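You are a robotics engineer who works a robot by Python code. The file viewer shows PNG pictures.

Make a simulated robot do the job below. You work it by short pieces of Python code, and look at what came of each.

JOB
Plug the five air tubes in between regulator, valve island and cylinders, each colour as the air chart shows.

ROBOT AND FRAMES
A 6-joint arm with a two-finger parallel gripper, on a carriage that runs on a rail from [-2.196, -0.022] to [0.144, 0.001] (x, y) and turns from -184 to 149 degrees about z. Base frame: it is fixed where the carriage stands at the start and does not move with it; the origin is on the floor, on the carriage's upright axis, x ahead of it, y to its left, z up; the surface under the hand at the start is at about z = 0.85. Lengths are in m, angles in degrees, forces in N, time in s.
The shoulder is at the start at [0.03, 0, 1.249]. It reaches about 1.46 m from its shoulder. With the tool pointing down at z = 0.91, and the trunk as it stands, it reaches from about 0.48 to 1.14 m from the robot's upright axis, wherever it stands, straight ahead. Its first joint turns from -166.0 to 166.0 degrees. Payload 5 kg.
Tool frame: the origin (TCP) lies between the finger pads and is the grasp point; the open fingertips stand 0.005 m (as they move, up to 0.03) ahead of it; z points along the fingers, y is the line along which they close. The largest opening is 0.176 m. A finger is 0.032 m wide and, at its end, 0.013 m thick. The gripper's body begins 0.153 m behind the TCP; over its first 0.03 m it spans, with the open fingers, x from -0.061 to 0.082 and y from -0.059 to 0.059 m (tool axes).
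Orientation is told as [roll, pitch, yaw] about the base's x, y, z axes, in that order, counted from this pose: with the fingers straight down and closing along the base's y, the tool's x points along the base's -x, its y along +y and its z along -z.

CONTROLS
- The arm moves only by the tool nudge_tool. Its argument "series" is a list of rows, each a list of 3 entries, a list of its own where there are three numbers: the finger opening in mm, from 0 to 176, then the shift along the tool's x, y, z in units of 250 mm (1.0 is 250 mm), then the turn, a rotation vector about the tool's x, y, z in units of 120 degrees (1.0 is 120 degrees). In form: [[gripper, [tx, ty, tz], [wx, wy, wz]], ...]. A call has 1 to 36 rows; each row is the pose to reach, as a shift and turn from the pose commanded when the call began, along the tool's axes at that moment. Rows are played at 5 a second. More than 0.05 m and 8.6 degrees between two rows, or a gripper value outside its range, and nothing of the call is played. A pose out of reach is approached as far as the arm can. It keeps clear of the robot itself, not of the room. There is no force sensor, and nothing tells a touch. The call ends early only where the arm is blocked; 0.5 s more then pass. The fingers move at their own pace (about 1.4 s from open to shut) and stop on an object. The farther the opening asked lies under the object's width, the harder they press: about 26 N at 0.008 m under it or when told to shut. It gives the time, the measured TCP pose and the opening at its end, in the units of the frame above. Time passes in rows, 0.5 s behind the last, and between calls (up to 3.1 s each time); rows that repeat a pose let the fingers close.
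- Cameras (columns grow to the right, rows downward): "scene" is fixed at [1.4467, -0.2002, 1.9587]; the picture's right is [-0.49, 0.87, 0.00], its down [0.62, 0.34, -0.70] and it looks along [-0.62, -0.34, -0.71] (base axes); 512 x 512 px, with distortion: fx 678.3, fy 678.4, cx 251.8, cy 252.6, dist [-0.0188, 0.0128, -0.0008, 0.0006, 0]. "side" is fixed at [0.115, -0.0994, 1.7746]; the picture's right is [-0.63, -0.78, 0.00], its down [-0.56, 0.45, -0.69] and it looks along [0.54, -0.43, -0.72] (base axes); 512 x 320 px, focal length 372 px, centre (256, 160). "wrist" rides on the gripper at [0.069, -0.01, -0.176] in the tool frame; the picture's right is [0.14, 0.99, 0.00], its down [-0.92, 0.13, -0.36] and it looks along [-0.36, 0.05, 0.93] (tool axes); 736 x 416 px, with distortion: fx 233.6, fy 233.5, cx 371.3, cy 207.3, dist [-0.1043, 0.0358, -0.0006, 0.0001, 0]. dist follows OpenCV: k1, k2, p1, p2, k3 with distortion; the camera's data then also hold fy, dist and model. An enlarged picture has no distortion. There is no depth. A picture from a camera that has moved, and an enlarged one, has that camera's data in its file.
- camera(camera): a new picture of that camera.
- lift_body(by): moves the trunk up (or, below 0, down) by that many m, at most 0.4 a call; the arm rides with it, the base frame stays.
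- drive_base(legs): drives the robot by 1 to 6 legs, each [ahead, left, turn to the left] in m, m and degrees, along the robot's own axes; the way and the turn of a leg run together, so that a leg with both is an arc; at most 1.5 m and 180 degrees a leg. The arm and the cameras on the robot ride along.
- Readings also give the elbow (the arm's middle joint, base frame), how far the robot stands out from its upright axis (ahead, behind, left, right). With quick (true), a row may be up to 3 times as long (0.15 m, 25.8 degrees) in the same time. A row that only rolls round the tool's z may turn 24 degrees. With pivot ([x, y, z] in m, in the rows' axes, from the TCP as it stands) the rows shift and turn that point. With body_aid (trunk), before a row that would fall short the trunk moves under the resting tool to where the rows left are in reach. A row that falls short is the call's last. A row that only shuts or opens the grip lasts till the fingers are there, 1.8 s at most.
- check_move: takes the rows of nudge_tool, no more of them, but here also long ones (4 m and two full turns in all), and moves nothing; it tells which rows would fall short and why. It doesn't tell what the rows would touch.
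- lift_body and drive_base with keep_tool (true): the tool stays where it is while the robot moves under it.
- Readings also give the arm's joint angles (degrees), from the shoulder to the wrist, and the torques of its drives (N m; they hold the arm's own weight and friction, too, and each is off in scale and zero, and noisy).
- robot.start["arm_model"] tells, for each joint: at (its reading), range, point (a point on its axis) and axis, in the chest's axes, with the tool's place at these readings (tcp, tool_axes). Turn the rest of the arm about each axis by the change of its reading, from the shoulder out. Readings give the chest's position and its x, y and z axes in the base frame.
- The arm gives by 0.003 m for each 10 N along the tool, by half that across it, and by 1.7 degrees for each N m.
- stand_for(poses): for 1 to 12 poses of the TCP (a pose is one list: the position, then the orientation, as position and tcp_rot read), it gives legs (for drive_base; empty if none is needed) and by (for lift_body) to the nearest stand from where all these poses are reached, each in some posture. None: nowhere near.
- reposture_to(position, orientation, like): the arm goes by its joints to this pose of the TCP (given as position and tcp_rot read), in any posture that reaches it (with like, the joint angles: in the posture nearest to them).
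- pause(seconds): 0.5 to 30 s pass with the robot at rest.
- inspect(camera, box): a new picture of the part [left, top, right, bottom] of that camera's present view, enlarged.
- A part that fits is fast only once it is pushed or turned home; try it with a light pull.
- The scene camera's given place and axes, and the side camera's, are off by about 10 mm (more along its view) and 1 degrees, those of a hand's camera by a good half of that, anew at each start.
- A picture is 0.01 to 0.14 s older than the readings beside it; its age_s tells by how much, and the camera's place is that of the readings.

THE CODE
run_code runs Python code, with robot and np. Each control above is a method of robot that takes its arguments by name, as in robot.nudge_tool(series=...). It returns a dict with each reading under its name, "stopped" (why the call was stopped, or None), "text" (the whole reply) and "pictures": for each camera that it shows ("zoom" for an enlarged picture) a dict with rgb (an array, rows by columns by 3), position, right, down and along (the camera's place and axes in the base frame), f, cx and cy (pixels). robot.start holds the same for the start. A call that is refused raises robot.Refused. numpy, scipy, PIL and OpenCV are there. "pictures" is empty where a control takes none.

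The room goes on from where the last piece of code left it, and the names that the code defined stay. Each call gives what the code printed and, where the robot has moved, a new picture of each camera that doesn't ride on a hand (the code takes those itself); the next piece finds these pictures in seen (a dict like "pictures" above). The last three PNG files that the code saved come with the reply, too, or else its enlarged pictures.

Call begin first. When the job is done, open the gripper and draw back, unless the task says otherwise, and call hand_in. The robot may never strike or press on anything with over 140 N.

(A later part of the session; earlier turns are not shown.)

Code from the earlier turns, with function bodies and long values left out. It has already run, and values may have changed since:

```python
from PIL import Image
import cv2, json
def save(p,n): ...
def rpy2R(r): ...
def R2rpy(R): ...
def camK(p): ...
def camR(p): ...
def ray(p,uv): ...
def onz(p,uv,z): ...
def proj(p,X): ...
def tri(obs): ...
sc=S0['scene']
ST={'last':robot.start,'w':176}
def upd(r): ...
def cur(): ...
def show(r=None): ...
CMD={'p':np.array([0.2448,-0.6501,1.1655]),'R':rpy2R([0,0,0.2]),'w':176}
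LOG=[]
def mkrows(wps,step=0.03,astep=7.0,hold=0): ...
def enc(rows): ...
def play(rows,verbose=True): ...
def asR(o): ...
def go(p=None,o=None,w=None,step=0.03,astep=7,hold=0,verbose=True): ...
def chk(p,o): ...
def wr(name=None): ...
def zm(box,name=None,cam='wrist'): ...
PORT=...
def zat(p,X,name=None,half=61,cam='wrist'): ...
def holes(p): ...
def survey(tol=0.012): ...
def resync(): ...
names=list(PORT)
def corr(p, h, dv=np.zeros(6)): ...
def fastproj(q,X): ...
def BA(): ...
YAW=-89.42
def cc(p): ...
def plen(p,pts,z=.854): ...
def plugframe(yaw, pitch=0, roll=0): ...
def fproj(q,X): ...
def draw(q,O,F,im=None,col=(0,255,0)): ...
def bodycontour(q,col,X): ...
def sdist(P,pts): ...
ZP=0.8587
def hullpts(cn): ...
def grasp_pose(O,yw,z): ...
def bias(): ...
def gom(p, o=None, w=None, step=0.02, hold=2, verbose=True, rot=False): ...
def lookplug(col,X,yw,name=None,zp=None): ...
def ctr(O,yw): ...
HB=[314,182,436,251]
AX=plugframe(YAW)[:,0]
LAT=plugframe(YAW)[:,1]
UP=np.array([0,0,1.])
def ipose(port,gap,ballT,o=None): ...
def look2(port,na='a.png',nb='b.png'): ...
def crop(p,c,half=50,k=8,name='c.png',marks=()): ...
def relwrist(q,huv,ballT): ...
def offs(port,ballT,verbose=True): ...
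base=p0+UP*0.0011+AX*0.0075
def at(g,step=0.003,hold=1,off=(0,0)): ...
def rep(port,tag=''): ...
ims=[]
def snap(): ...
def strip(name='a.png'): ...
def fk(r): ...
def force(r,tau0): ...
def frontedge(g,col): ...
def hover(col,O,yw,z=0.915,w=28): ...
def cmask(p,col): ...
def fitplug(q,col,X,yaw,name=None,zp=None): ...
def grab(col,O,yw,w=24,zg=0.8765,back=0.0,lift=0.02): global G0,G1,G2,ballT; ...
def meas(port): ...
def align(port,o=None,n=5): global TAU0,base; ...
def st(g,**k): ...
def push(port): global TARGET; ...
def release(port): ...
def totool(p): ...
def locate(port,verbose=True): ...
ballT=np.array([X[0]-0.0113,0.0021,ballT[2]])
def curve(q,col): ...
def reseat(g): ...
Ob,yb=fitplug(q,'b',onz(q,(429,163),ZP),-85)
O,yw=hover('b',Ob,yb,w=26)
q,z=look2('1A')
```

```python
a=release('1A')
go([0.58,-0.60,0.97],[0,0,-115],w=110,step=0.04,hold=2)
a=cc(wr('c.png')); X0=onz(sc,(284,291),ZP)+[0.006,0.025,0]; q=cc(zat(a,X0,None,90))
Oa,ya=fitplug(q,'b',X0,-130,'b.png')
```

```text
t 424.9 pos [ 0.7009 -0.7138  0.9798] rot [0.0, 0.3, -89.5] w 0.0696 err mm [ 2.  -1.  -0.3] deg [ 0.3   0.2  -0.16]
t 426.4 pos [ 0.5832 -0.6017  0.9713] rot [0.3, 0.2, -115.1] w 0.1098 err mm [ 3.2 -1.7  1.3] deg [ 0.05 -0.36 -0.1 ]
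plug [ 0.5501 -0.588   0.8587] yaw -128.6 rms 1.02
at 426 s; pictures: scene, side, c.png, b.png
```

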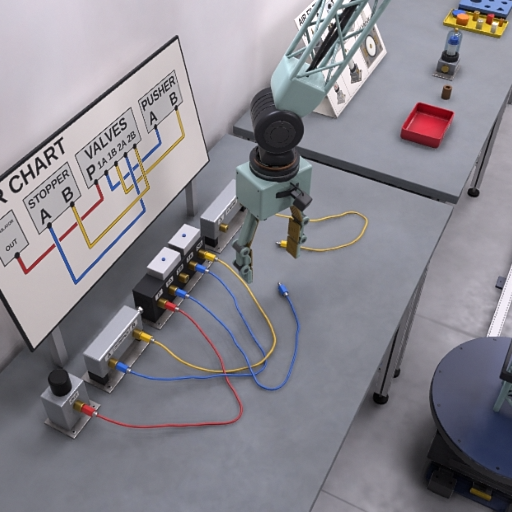

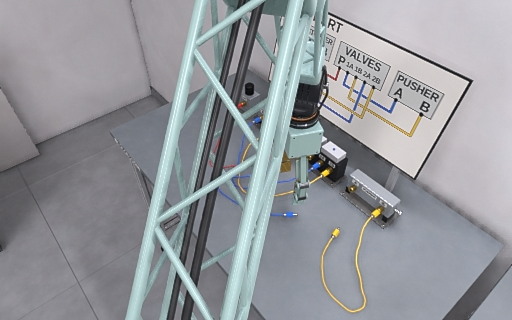

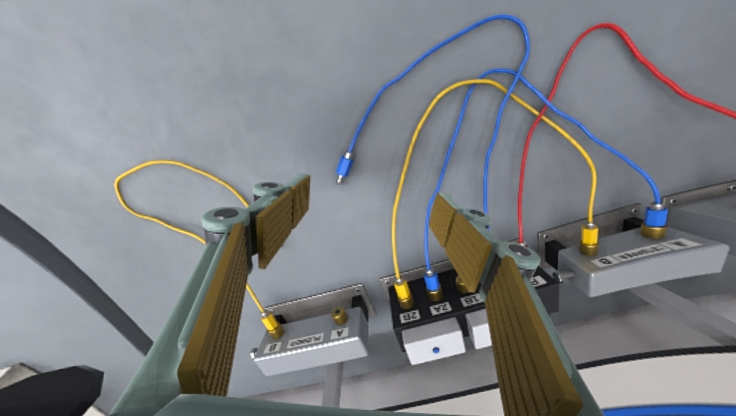

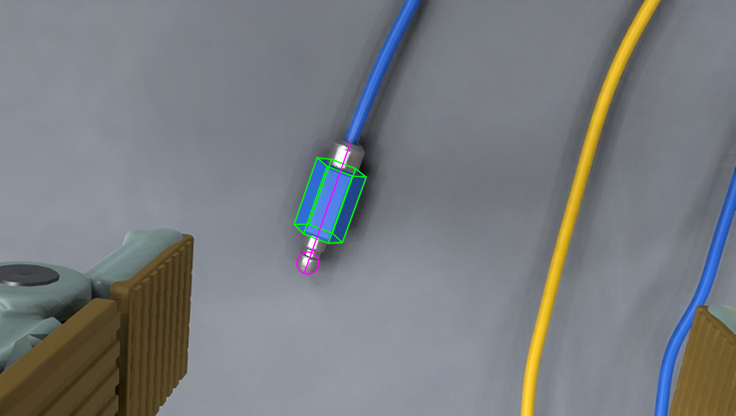

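```python
O,yw=hover('b',Oa,ya,w=26)
assert abs(yw-ya)<5
grab('b',O,yw,back=0.0005); ballT[1]=0.0021
go(CMD['p']+UP*0.03,step=0.015,verbose=False); go([0.485,-0.675,0.925],[0,0,YAW],step=0.02)
align('PA'); q,z=look2('PA',nb='c.png')
```

```text
plug [ 0.5506 -0.5883  0.8587] yaw -128.4 rms 1.28
to go [ 2.6254 -1.3086  3.3   ] 0.3
  pre-grasp err [-0.3 -0.3 -1.8]
  down z 0.8793 F [ 1.1 -1.1 -8.5]
  shut z 0.8785 F [ 0.2 -0.6 -5.6] w 0.0161
width 0.0161
ballT [-0.0321  0.0028  0.0194] (np.float64(331.9447601071), np.float64(268.8165917992592))
t 437.0 pos [ 0.4851 -0.6774  0.9238] rot [0.0, -0.1, -89.6] w 0.0161 err mm [ 0.1 -2.4 -1.2] deg [-0.1  -0.   -0.18]
   [14.1  2.1 -0.9] ['1B', 'PA'] [-0.2, 0.3, -89.7]
   [ 7.5 -0.5  0.5] ['1B', 'PA'] [-0.3, 0.3, -89.7]
   [13.1 -1.1 -1.2] ['1B', 'PA'] [-0.3, -0.1, -89.6]
   [ 7.5 -0.4  0.7] ['1B', 'PA'] [-0.3, 0.4, -89.7]
   [11.9 -1.   0.9] ['1B', 'PA'] [-0.3, 0.1, -89.7]
  scatter [0.61 0.48 0.64]
at 442 s; pictures: scene, side, b.png, a.png, c.png
```

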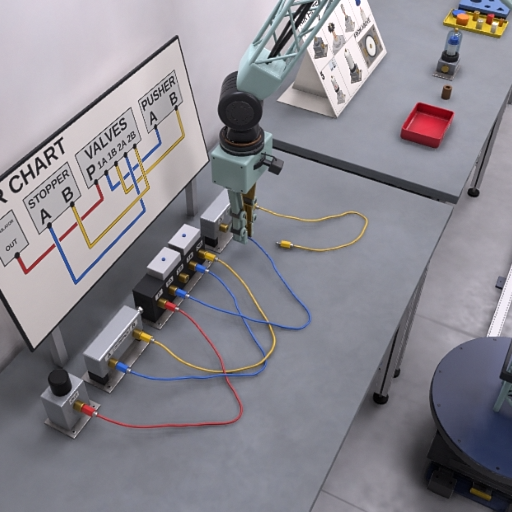

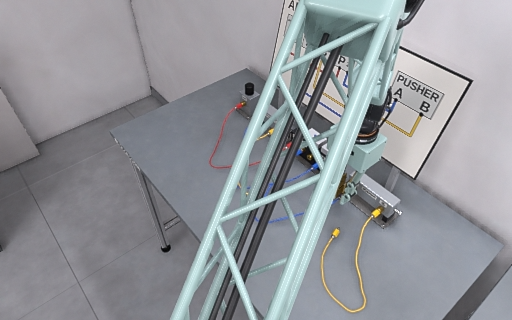

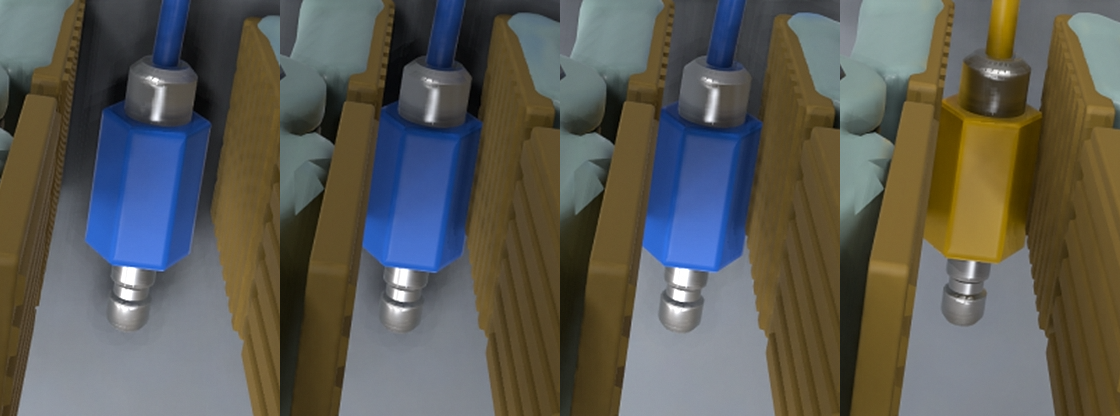

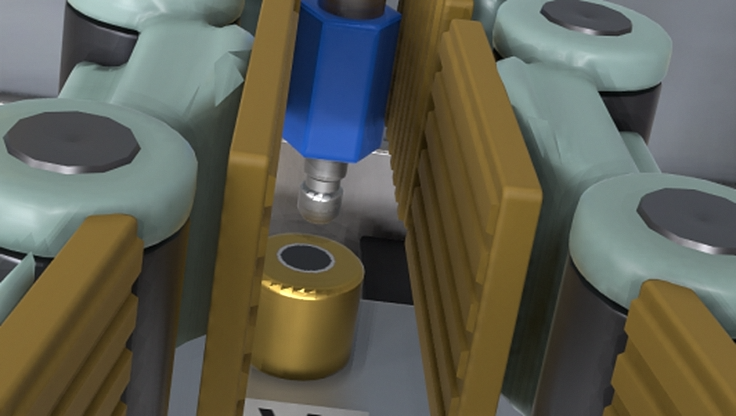

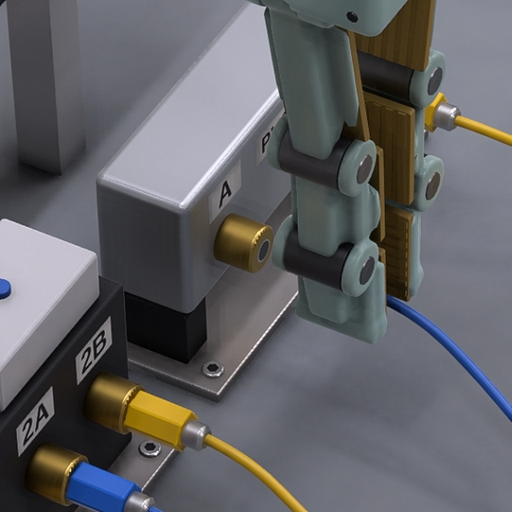

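```python
of=meas('PA')[0]; print(np.round(of*1e3,1)); base=base+0.3*(LAT*of[1]+UP*of[2])
push('PA'); reseat((base-CMD['p'])@AX-0.001)
```

```text
[ 5.4 -1.4  1. ]
  cmd 2.0 gap 2.3 F [ 0.   0.7 -0.2] w 0.0161
  cmd -2.0 gap -2.1 F [-0.2 -0.1  1. ] w 0.0161
  cmd -5.0 gap -4.3 F [ 0.9 -1.4  0.2] w 0.0161
  cmd -8.5 gap -5.9 F [ 4.7 -0.7  0.6] w 0.0161
  cmd -12.0 gap -10.1 F [ 7.5 -3.   0.1] w 0.0161
  cmd -15.5 gap -11.8 F [12.8 -2.2  1.3] w 0.0161
  cmd -17.5 gap -14.9 F [10.3 -1.7 -0.8] w 0.0161
  cmd -19.5 gap -15.2 F [12.9 -0.5 -2.1] w 0.0161
  cmd -21.5 gap -15.2 F [18.  -0.7 -0.7] w 0.0161
  cmd -23.5 gap -15.3 F [20.5 -0.7 -0.7] w 0.0161
  cmd -25.5 gap -17.5 F [23.1 -1.7  0.3] w 0.0161
  cmd -17.2 gap -17.5 F [ 0.8 -1.2  1.5] w 0.0161
  cmd -15.7 gap -17.4 F [-3.2  0.1  1.5] w 0.0161
  cmd -14.2 gap -17.4 F [-6.3  0.   4.6] w 0.0161
  cmd -12.7 gap -16.5 F [-10.2  -2.5   6.5] w 0.0161
  pull moved it 0.9 mm (reading)
  cmd -19.7 gap -16.5 F [ 9.6 -1.3  1.3] w 0.0161
  cmd -15.7 gap -16.6 F [-3.9 -0.5  6. ] w 0.0161
  cmd -18.7 gap -16.5 F [ 3.4 -0.1  2. ] w 0.0161
  cmd -20.7 gap -16.8 F [10.3  1.1 -0.4] w 0.0161
  cmd -22.7 gap -16.8 F [15.9 -0.3 -0. ] w 0.0161
  cmd -18.1 gap -16.8 F [ 4.1 -2.6  2.2] w 0.0161
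at 456 s; pictures: scene, side, a.png
```

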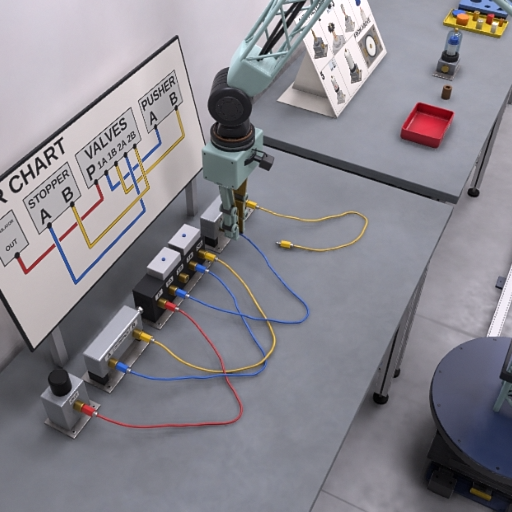

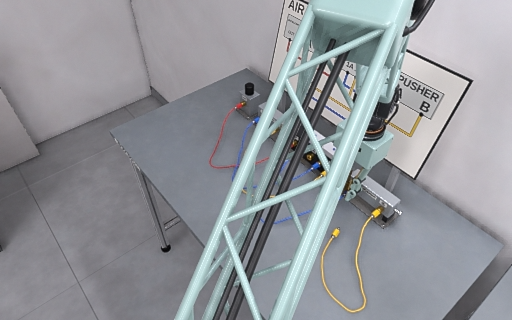

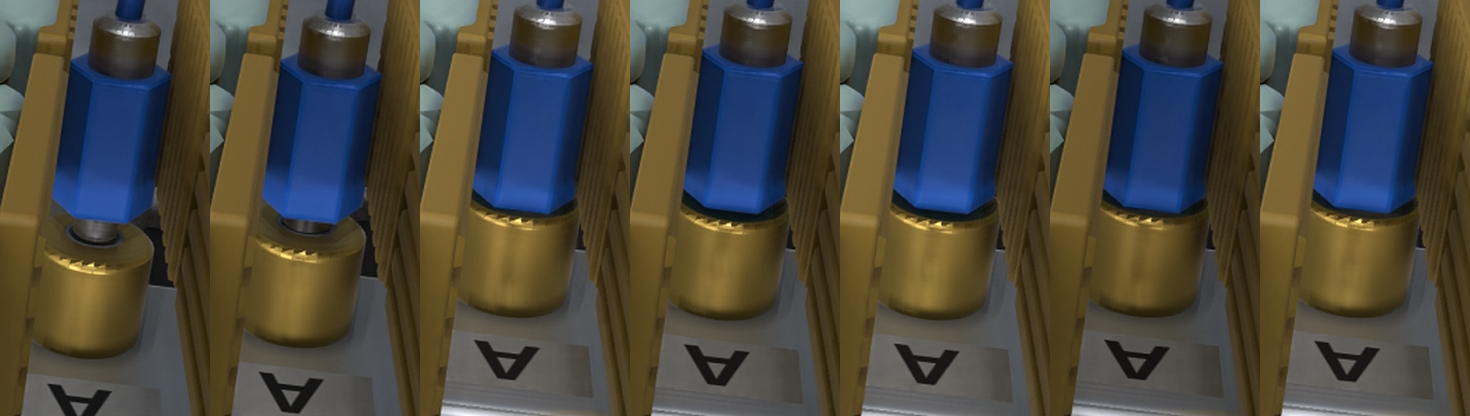

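```python
a=release('PA')
go([0.43,-0.63,0.97],[0,0,-85],w=110,step=0.04,hold=2)
a=cc(wr('c.png')); X0=onz(sc,(286,245),ZP)+[0.0,0.035,0]; q=cc(zat(a,X0,None,90))
Oa,ya=fitplug(q,'y',X0,-75,'b.png')
```

```text
t 460.5 pos [ 0.4845 -0.7189  0.9801] rot [-0.2, 0.3, -89.4] w 0.0704 err mm [ 0.5 -1.  -1.5] deg [ 0.2   0.2  -0.16]
t 461.6 pos [ 0.4318 -0.6331  0.9706] rot [0.0, -0.5, -85.3] w 0.1091 err mm [ 1.8 -3.1  0.6] deg [-0.5  -0.04 -0.3 ]
plug [ 0.4307 -0.6482  0.8587] yaw -75.8 rms 0.61
at 462 s; pictures: scene, side, c.png, b.png
```

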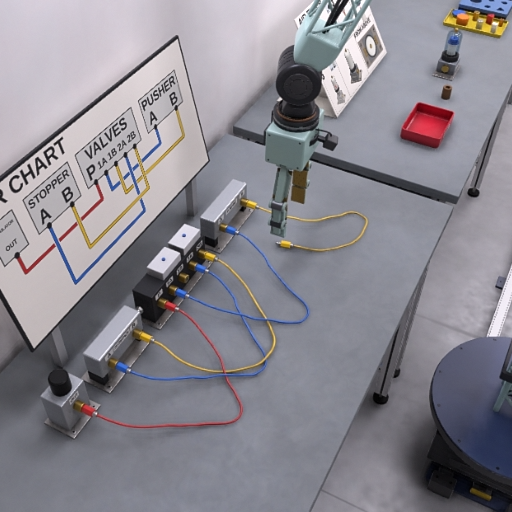

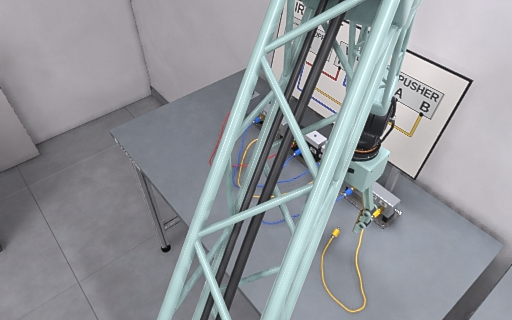

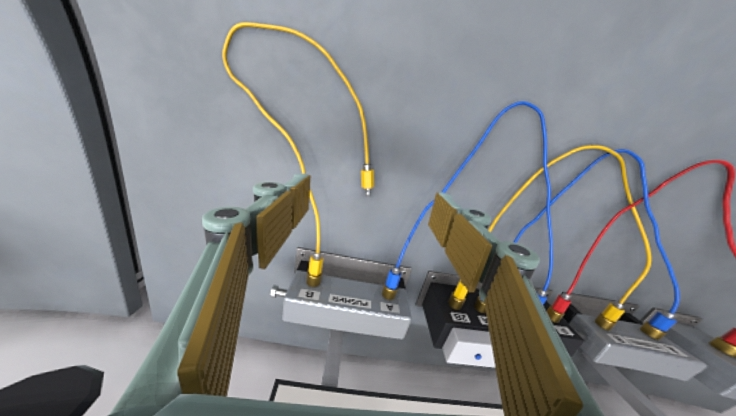

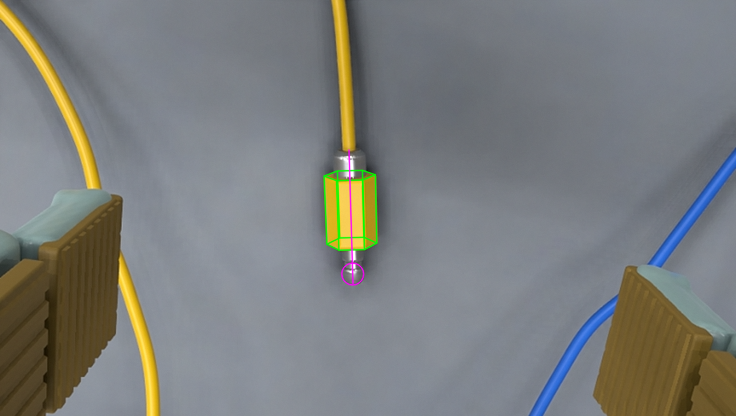

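```python
O,yw=hover('y',Oa,ya,w=28)
assert abs(yw-ya)<4
grab('y',O,yw,back=0.0005); ballT[1]=0.0021
go(CMD['p']+UP*0.06,step=0.015,verbose=False); go([0.56,-0.64,0.965],[0,0,YAW],step=0.02,verbose=False); go([0.66,-0.66,0.96],step=0.02,verbose=False); go([0.66,-0.69,0.945],step=0.015)
align('1B'); q,z=look2('1B',nb='c.png')
```

```text
plug [ 0.4322 -0.6485  0.8587] yaw -75.6 rms 1.48
to go [ 1.5201 -1.5838  2.8   ] 0.5
  pre-grasp err [-2.2 -0.2  1. ]
  pre-grasp err [-0.1 -1.  -1.3]
  down z 0.879 F [ 1.4 -1.7 -1.5]
  shut z 0.8786 F [ 0.4 -0.3 -1.2] w 0.0158
width 0.0158
ballT [-0.0301  0.0028  0.0195] (np.float64(333.6114544142783), np.float64(256.4707080423832))
t 476.5 pos [ 0.6631 -0.6914  0.9451] rot [0.3, 0.3, -89.6] w 0.0158 err mm [ 3.1 -1.4  0.1] deg [ 0.3  -0.3  -0.18]
   [12.2 -0.4  1.3] ['1B'] [-0.1, 0.0, -89.6]
   [ 6.7 -0.6  0.5] ['1B'] [-0.2, 0.0, -89.6]
   [12.6  0.2 -0.5] ['1B'] [-0.1, -0.1, -89.5]
   [ 7.1  0.4 -0.2] ['1B'] [-0.1, 0.0, -89.6]
   [12.  -0.5 -1. ] ['1B'] [-0.1, -0.1, -89.5]
  scatter [0.31 0.26 0.47]
at 483 s; pictures: scene, side, b.png, a.png, c.png
```

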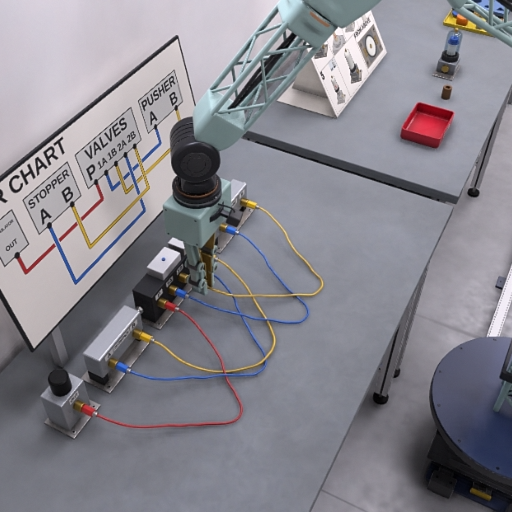

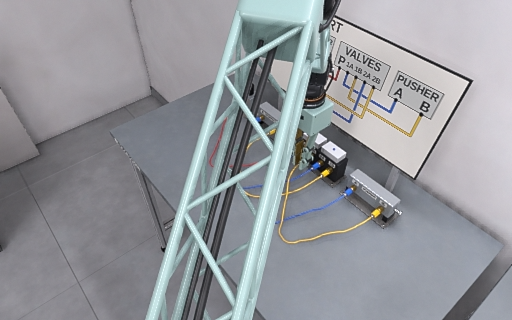

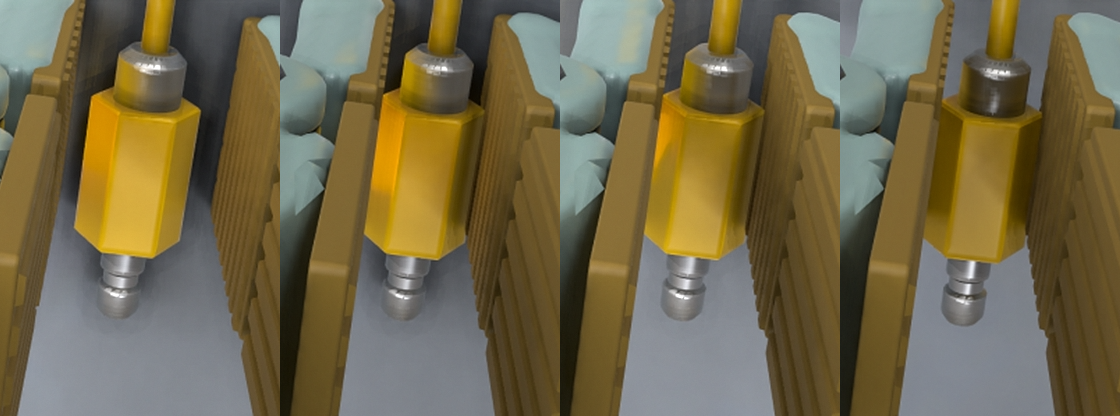

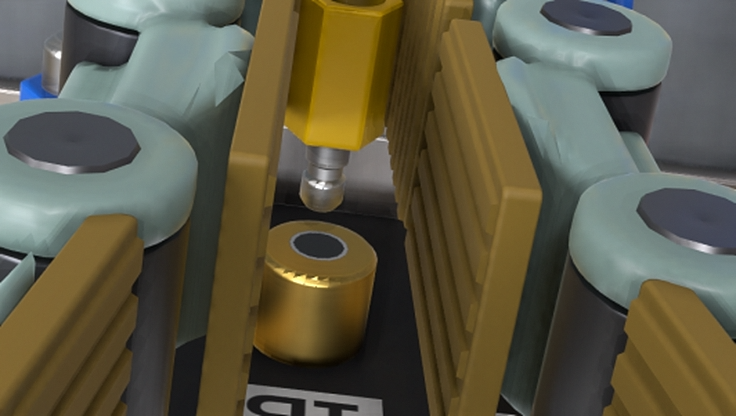

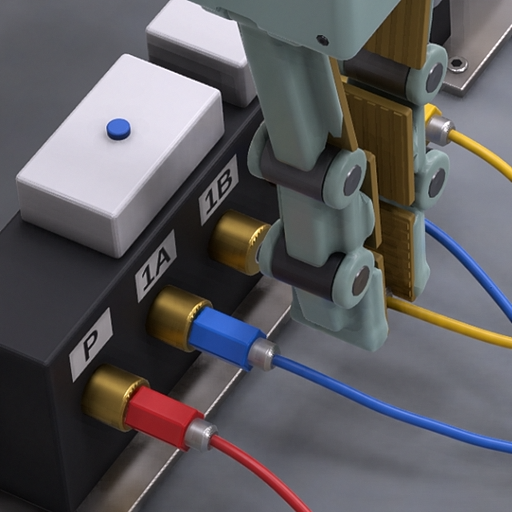

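```python
push('1B'); reseat((base-CMD['p'])@AX-0.001)
```

```text
cmd 2.0 gap 0.5 F [0.5 0.  0.5] w 0.0158
  cmd -2.0 gap -2.7 F [-0.2  0.   0.7] w 0.0158
  cmd -5.0 gap -5.7 F [ 3.2 -1.2  2.2] w 0.0158
  cmd -8.5 gap -10.3 F [4.4 1.6 1.1] w 0.0158
  cmd -12.0 gap -9.7 F [ 9.3 -0.1  2.3] w 0.0158
  cmd -15.5 gap -13.6 F [ 9.7  0.6 -1.1] w 0.0158
  cmd -17.5 gap -15.7 F [9.4 0.4 2.4] w 0.0158
  cmd -19.5 gap -15.8 F [13.8  1.1  0.3] w 0.0158
  cmd -21.5 gap -15.9 F [20.4  2.7  0.6] w 0.0158
  cmd -23.5 gap -16.0 F [23.4  0.9 -0.7] w 0.0158
  cmd -15.1 gap -16.1 F [ 2.8 -2.6  3.8] w 0.0158
  cmd -13.6 gap -15.9 F [-2.3 -1.2  3.4] w 0.0158
  cmd -12.1 gap -14.3 F [-5.9  0.   3.3] w 0.0158
  cmd -10.6 gap -13.9 F [-9.8 -2.   1.4] w 0.0158
  pull moved it 2.1 mm (reading)
  cmd -17.5 gap -13.9 F [ 6.7 -0.6 -1. ] w 0.0158
  cmd -13.5 gap -13.9 F [-1.5 -2.4  2.9] w 0.0158
  cmd -16.5 gap -13.9 F [ 3.  -1.5  2.2] w 0.0158
  cmd -18.5 gap -13.9 F [ 6.5 -1.9  1.1] w 0.0158
  cmd -20.5 gap -14.5 F [12.9 -2.   1.6] w 0.0158
  cmd -22.5 gap -16.4 F [20.2 -1.3  2.2] w 0.0158
  cmd -16.5 gap -16.4 F [ 4.5 -4.3  2.5] w 0.0158
at 496 s; pictures: scene, side, a.png
```

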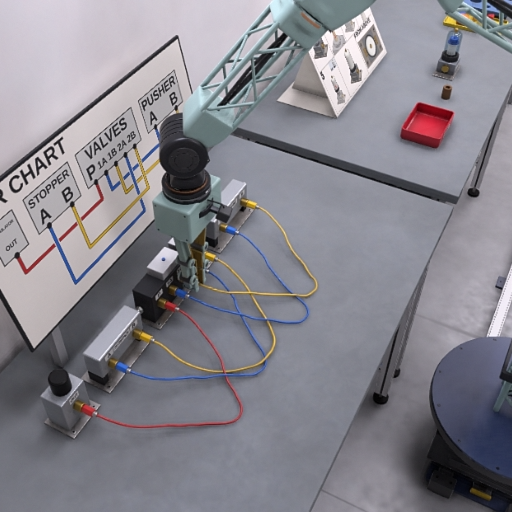

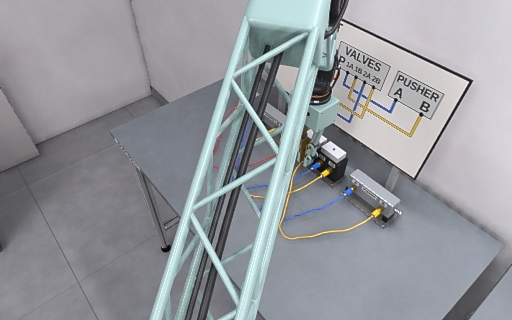

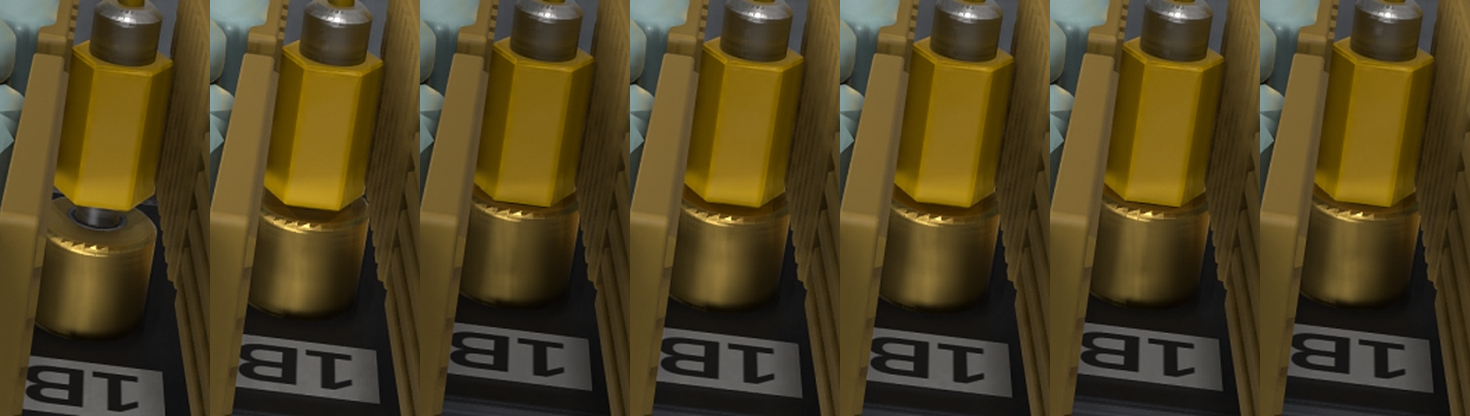

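```python
a=release('1B')
go([0.66,-0.72,1.02],w=176,hold=2,verbose=False)
tiles={}
def topview(keys):
    a=cc(wr())
    for k in keys:
        z=cc(zat(a,PORT[k]-AX*0.008))
        # rectify onto the plane of the plug axis
        s_=8000; W,H=240,480
        uu,vv=np.meshgrid(np.arange(W),np.arange(H)); X=PORT[k]+((W/2-uu)/s_)[...,None]*LAT+((170-vv)/s_)[...,None]*AX
        P=fproj(z,X.reshape(-1,3)).reshape(H,W,2).astype(np.float32)
        t=cv2.remap(z['rgb'],P[...,0],P[...,1],cv2.INTER_CUBIC); cv2.putText(t,k,(5,470),0,0.9,(255,255,255),2); tiles[k]=t
print(chk([1.0,-0.76,1.03],[10,10,-90]))
for xk,keys in [(0.44,['PA','PB']),(0.60,['2B','2A']),(0.70,['1B','1A','P']),(0.87,['SB','SA'])]:
    go([xk,-0.755,1.0],[0,8,YAW],step=0.03,hold=3); topview(keys)
go([0.99,-0.74,1.02],[12,4,YAW],step=0.03,hold=3); topview(['OUT'])
Image.fromarray(np.hstack([tiles[k] for k in names[:5]])).save('a.png'); Image.fromarray(np.hstack([tiles[k] for k in names[5:]])).save('b.png')
```

```text
t 501.1 pos [ 0.6621 -0.7183  0.9802] rot [-0.4, -0.3, -89.5] w 0.0698 err mm [ 3.6 -2.4 -0.9] deg [-0.    0.1  -0.26]
would fall short: row 1 (row 1: the arm is stretched; short by 0.014 m and 1.0 degrees; no clear posture reaches the last pose from here; it does with the tool turned by [0.0, -30.0, -5.0] degrees about the base axes; with body_aid the robot looks for a place from which the rows are in reach)
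t 504.5 pos [ 0.4437 -0.7549  0.9993] rot [0.2, 8.2, -89.4] w 0.1754 err mm [ 3.7  0.1 -0.7] deg [ 0.2  -0.2  -0.01]
t 506.4 pos [ 0.6022 -0.7565  1.0022] rot [0.0, 8.2, -89.4] w 0.1754 err mm [ 2.2 -1.5  2.2] deg [0.2  0.   0.02]
t 507.9 pos [ 0.7021 -0.7582  1.0008] rot [0.0, 8.2, -89.4] w 0.1754 err mm [ 2.1 -3.2  0.8] deg [0.2  0.   0.02]
t 509.8 pos [ 0.872  -0.7564  1.0005] rot [0.0, 8.3, -89.4] w 0.1754 err mm [ 2.  -1.4  0.5] deg [0.3  0.   0.02]
t 511.5 pos [ 0.993  -0.7443  1.0194] rot [11.9, 4.2, -89.6] w 0.1754 err mm [ 3.  -4.3 -0.6] deg [ 0.2   0.1  -0.17]
at 512 s; pictures: scene, side, c.png, a.png, b.png
```

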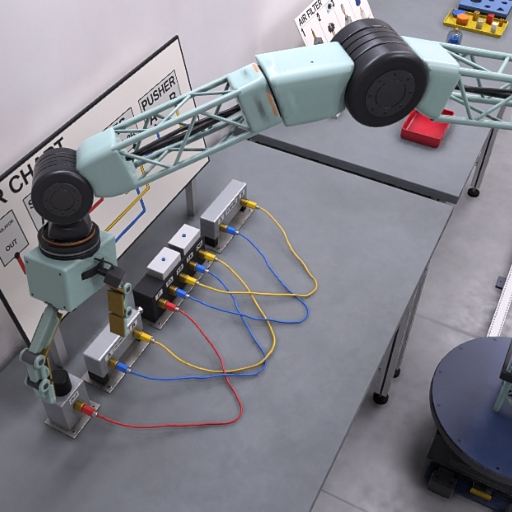

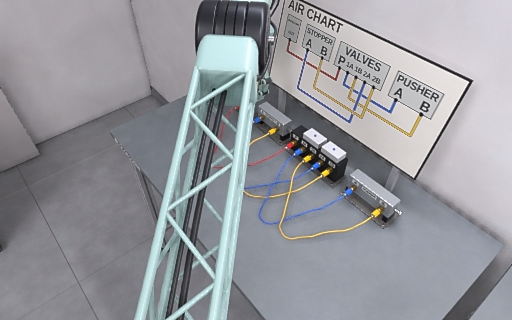

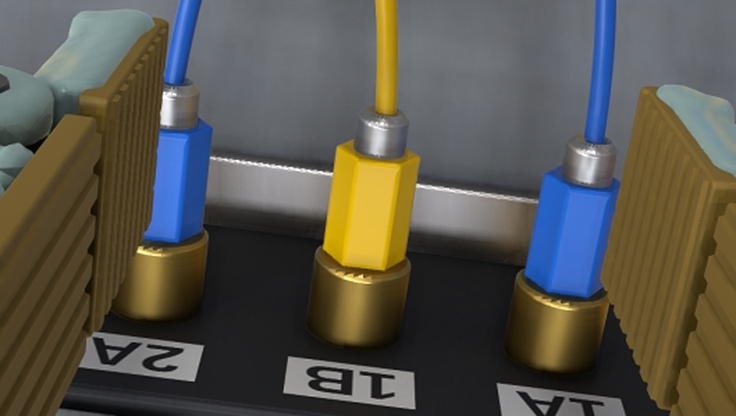

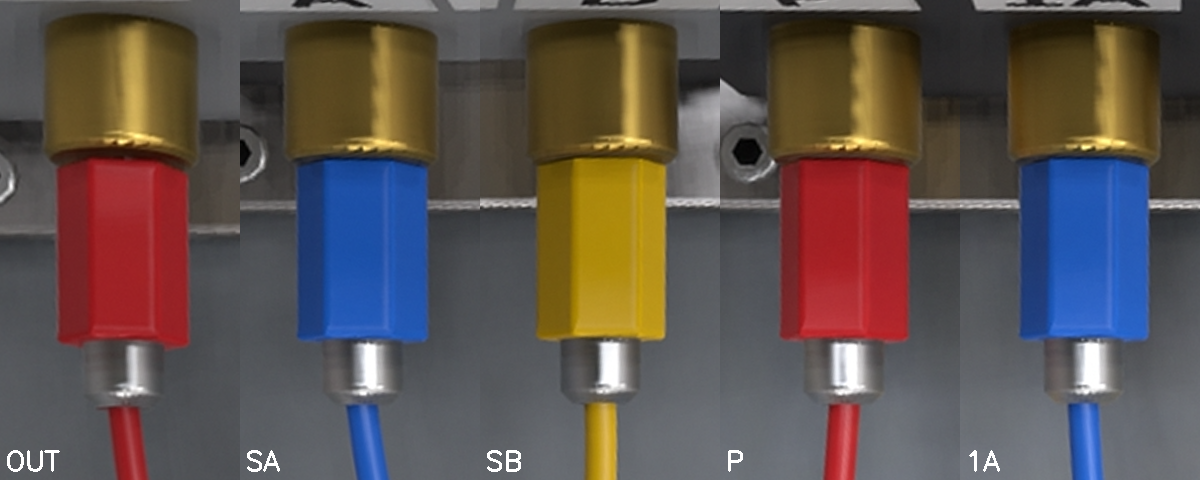

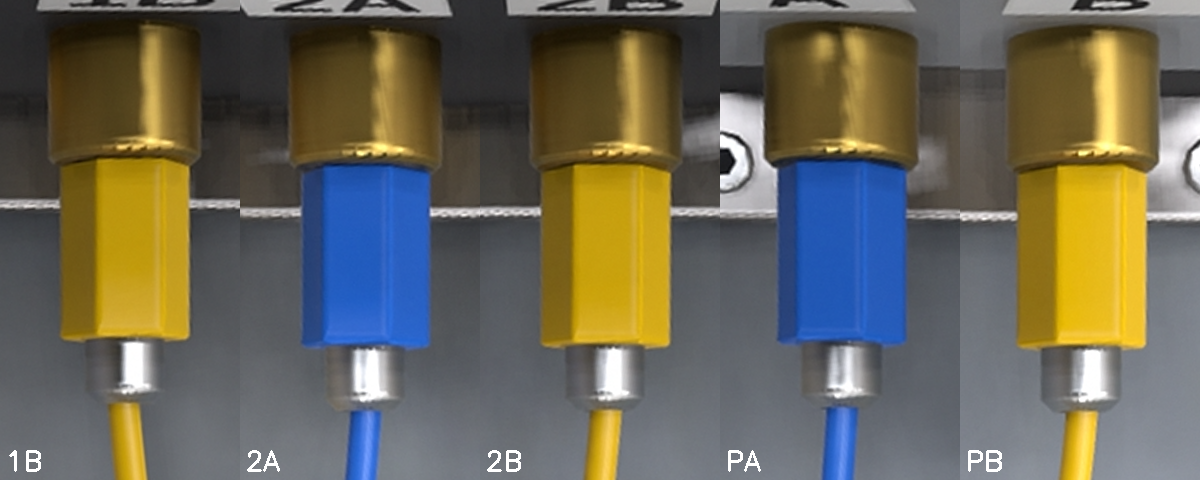

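```python
L=[l for l in LOG if 270<l[4]['t']<277 and l[4]['width']<0.017][-1]; pS,RS=L[0].copy(),L[1].copy(); print(pS,L[2],L[4]['t'])
up=-RS[:,2]; pS=pS-AX*0.003+LAT*0.001
go(pS+up*0.09-AX*0.02,RS,w=176,step=0.02,verbose=False); go(w=26,hold=5,verbose=False)
go(pS+up*0.035,step=0.012,hold=2); a=zm(HB,'a.png')
```

```text
[ 1.0074 -0.7313  0.92  ] [ 1.0104 -0.7362  0.9194] 276.3
t 516.9 pos [ 1.0016 -0.7314  0.9545] rot [14.5, -0.1, -89.4] w 0.0268 err mm [ 2.1 -3.2  0.6] deg [ 0.24  0.25 -0.38]
at 517 s; pictures: scene, side, a.png
```

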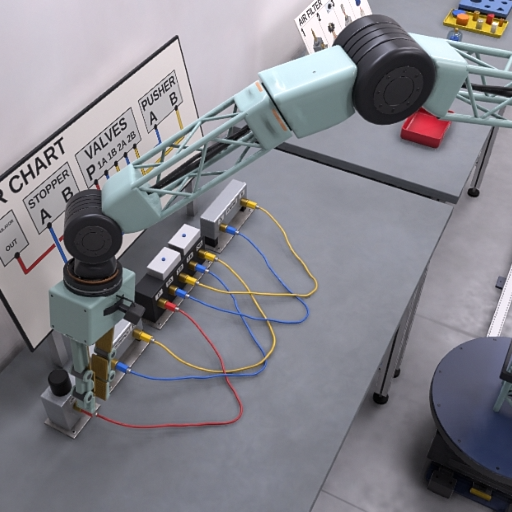

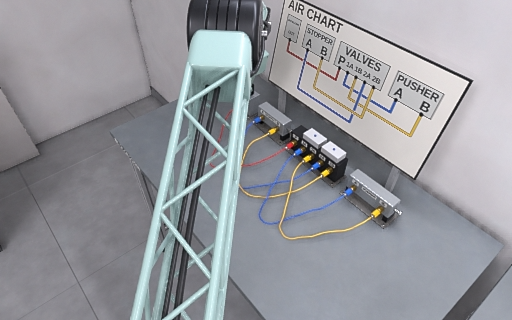

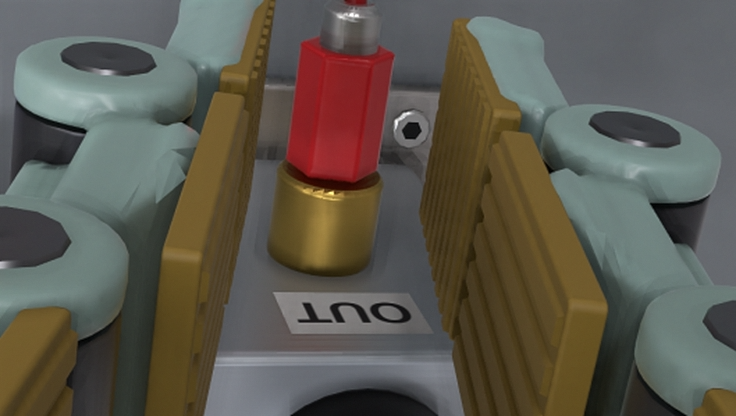

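```python
go(pS-up*0.001,step=0.007,hold=2); TAU0=np.array(ST['last']['joint torques']); ims.clear(); snap()
go(w=0,hold=5); print(np.round(force(ST['last'],TAU0),1)); snap()
TARGET='OUT'; base=CMD['p'].copy(); g=0
for i in range(6):
    g-=0.0015; F,gp=st(g); snap()
    if F[0]>15: break
st(g+(F[0]-3)/3000); snap(); strip()
a=release('OUT')
go([0.99,-0.74,1.02],[12,4,YAW],step=0.02,hold=2,verbose=False); go(w=150,hold=4); old=tiles['OUT']; topview(['OUT'])
Image.fromarray(np.hstack([old,tiles['OUT'],tiles['SA']])).save('b.png')
```

```text
t 518.5 pos [ 1.0119 -0.7307  0.919 ] rot [14.5, -0.1, -89.4] w 0.0268 err mm [ 3.3 -2.4 -0.1] deg [ 0.24  0.25 -0.38]
t 520.7 pos [ 1.0118 -0.7306  0.9189] rot [14.5, -0.1, -89.4] w 0.016 err mm [ 3.2 -2.3 -0.2] deg [ 0.24  0.25 -0.38]
[ 0.6 -0.2  0.2]
  cmd -1.5 gap -10.8 F [ 2.5  1.5 -0.8] w 0.016
  cmd -3.0 gap -10.8 F [ 6.6  1.2 -0.5] w 0.016
  cmd -4.5 gap -11.4 F [10.1  2.4 -0.8] w 0.016
  cmd -6.0 gap -11.4 F [15.1  5.1 -1.9] w 0.016
  cmd -2.0 gap -11.5 F [ 5.5  3.1 -0.7] w 0.016
t 528.7 pos [ 0.9955 -0.7115  0.9761] rot [14.7, -0.2, -89.5] w 0.0694 err mm [ 2.3 -3.3 -1. ] deg [ 0.14  0.05 -0.48]
t 531.9 pos [ 0.9916 -0.7431  1.0201] rot [12.0, 4.0, -89.4] w 0.1503 err mm [ 1.6 -3.1  0.1] deg [0.   0.   0.02]
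at 532 s; pictures: scene, side, a.png, c.png, b.png
```

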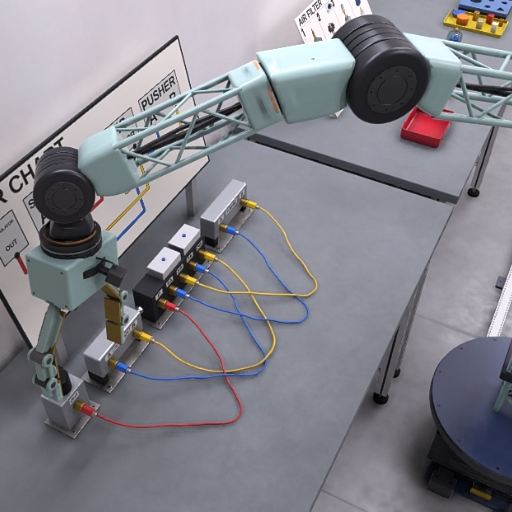

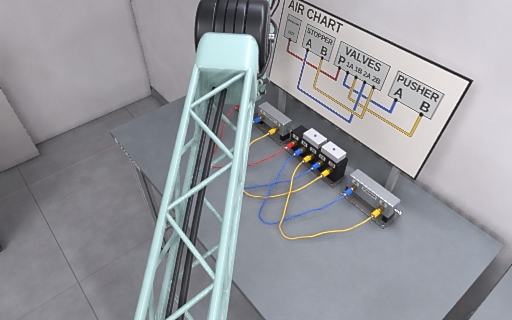

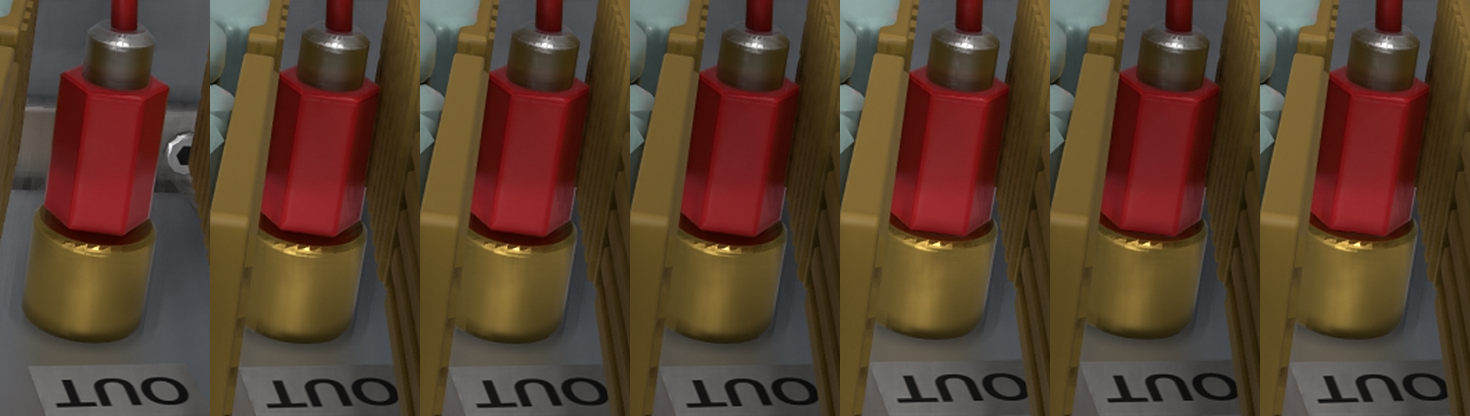

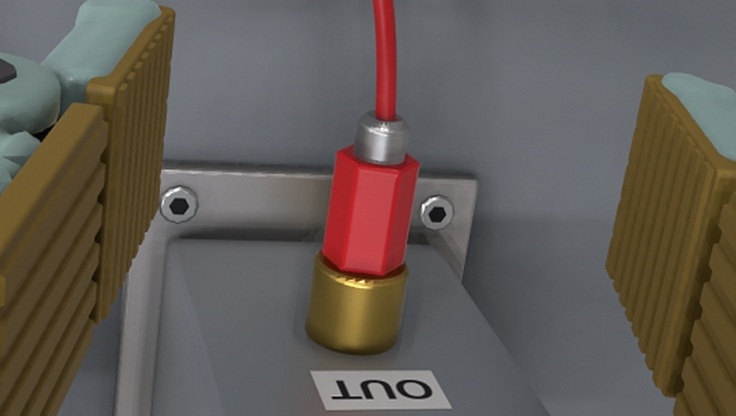

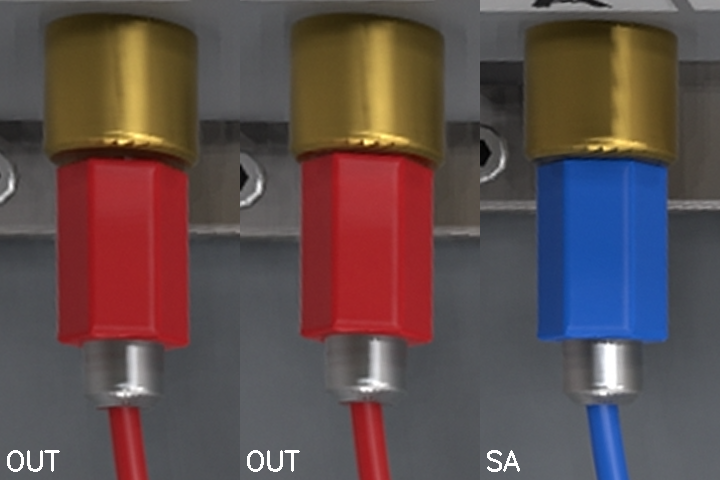

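```python
go([0.88,-0.64,1.08],[0,0,-90],w=176,step=0.03,verbose=False); go([0.70,-0.62,1.12],step=0.04,hold=2)
q=zm([190,70,570,285],'a.png')
go([0.42,-0.58,1.17],[0,0,-60],step=0.04,hold=2); upd(robot.pause(seconds=3)); show()
z=zm([30,170,330,470],'b.png','scene'); z=zm([0,30,220,350],'c.png','scene')
```

```text
t 535.2 pos [ 0.7035 -0.6216  1.1224] rot [0.6, -0.1, -90.1] w 0.176 err mm [ 3.5 -1.6  2.4] deg [-0.1 -0.6 -0.1]
t 537.6 pos [ 0.4221 -0.5813  1.1692] rot [0.2, 0.2, -60.1] w 0.176 err mm [ 2.1 -1.3 -0.8] deg [ 0.27 -0.07 -0.1 ]
t 540.6 pos [0.4224, -0.5814, 1.169] rot [0.1, 0.3, -60.1] w 0.176 stop None q [66.6, 23.0, 0.0, 116.1, 0.1, 41.1, -6.4]
at 541 s; pictures: scene, side, a.png, b.png, c.png
```

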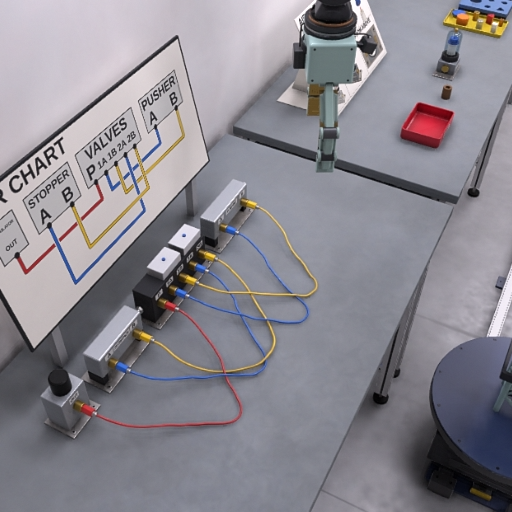

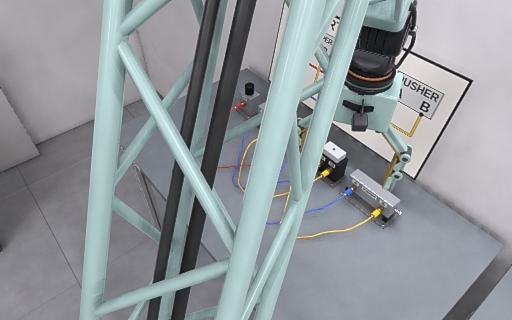

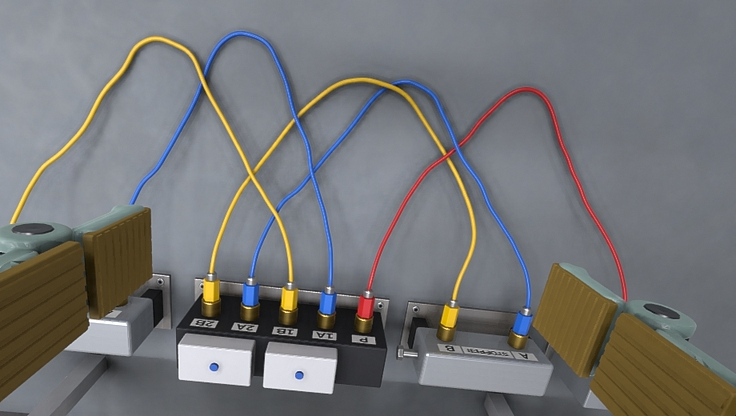

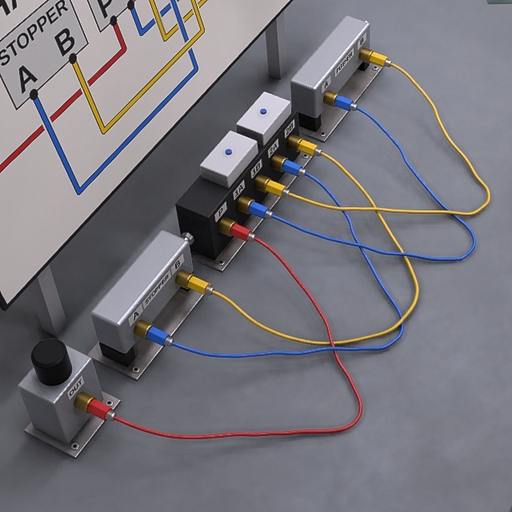

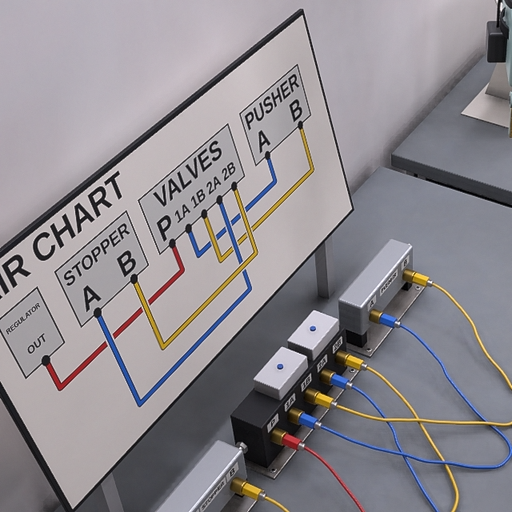

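Request:
hand_in()

```text
Handed in.
```

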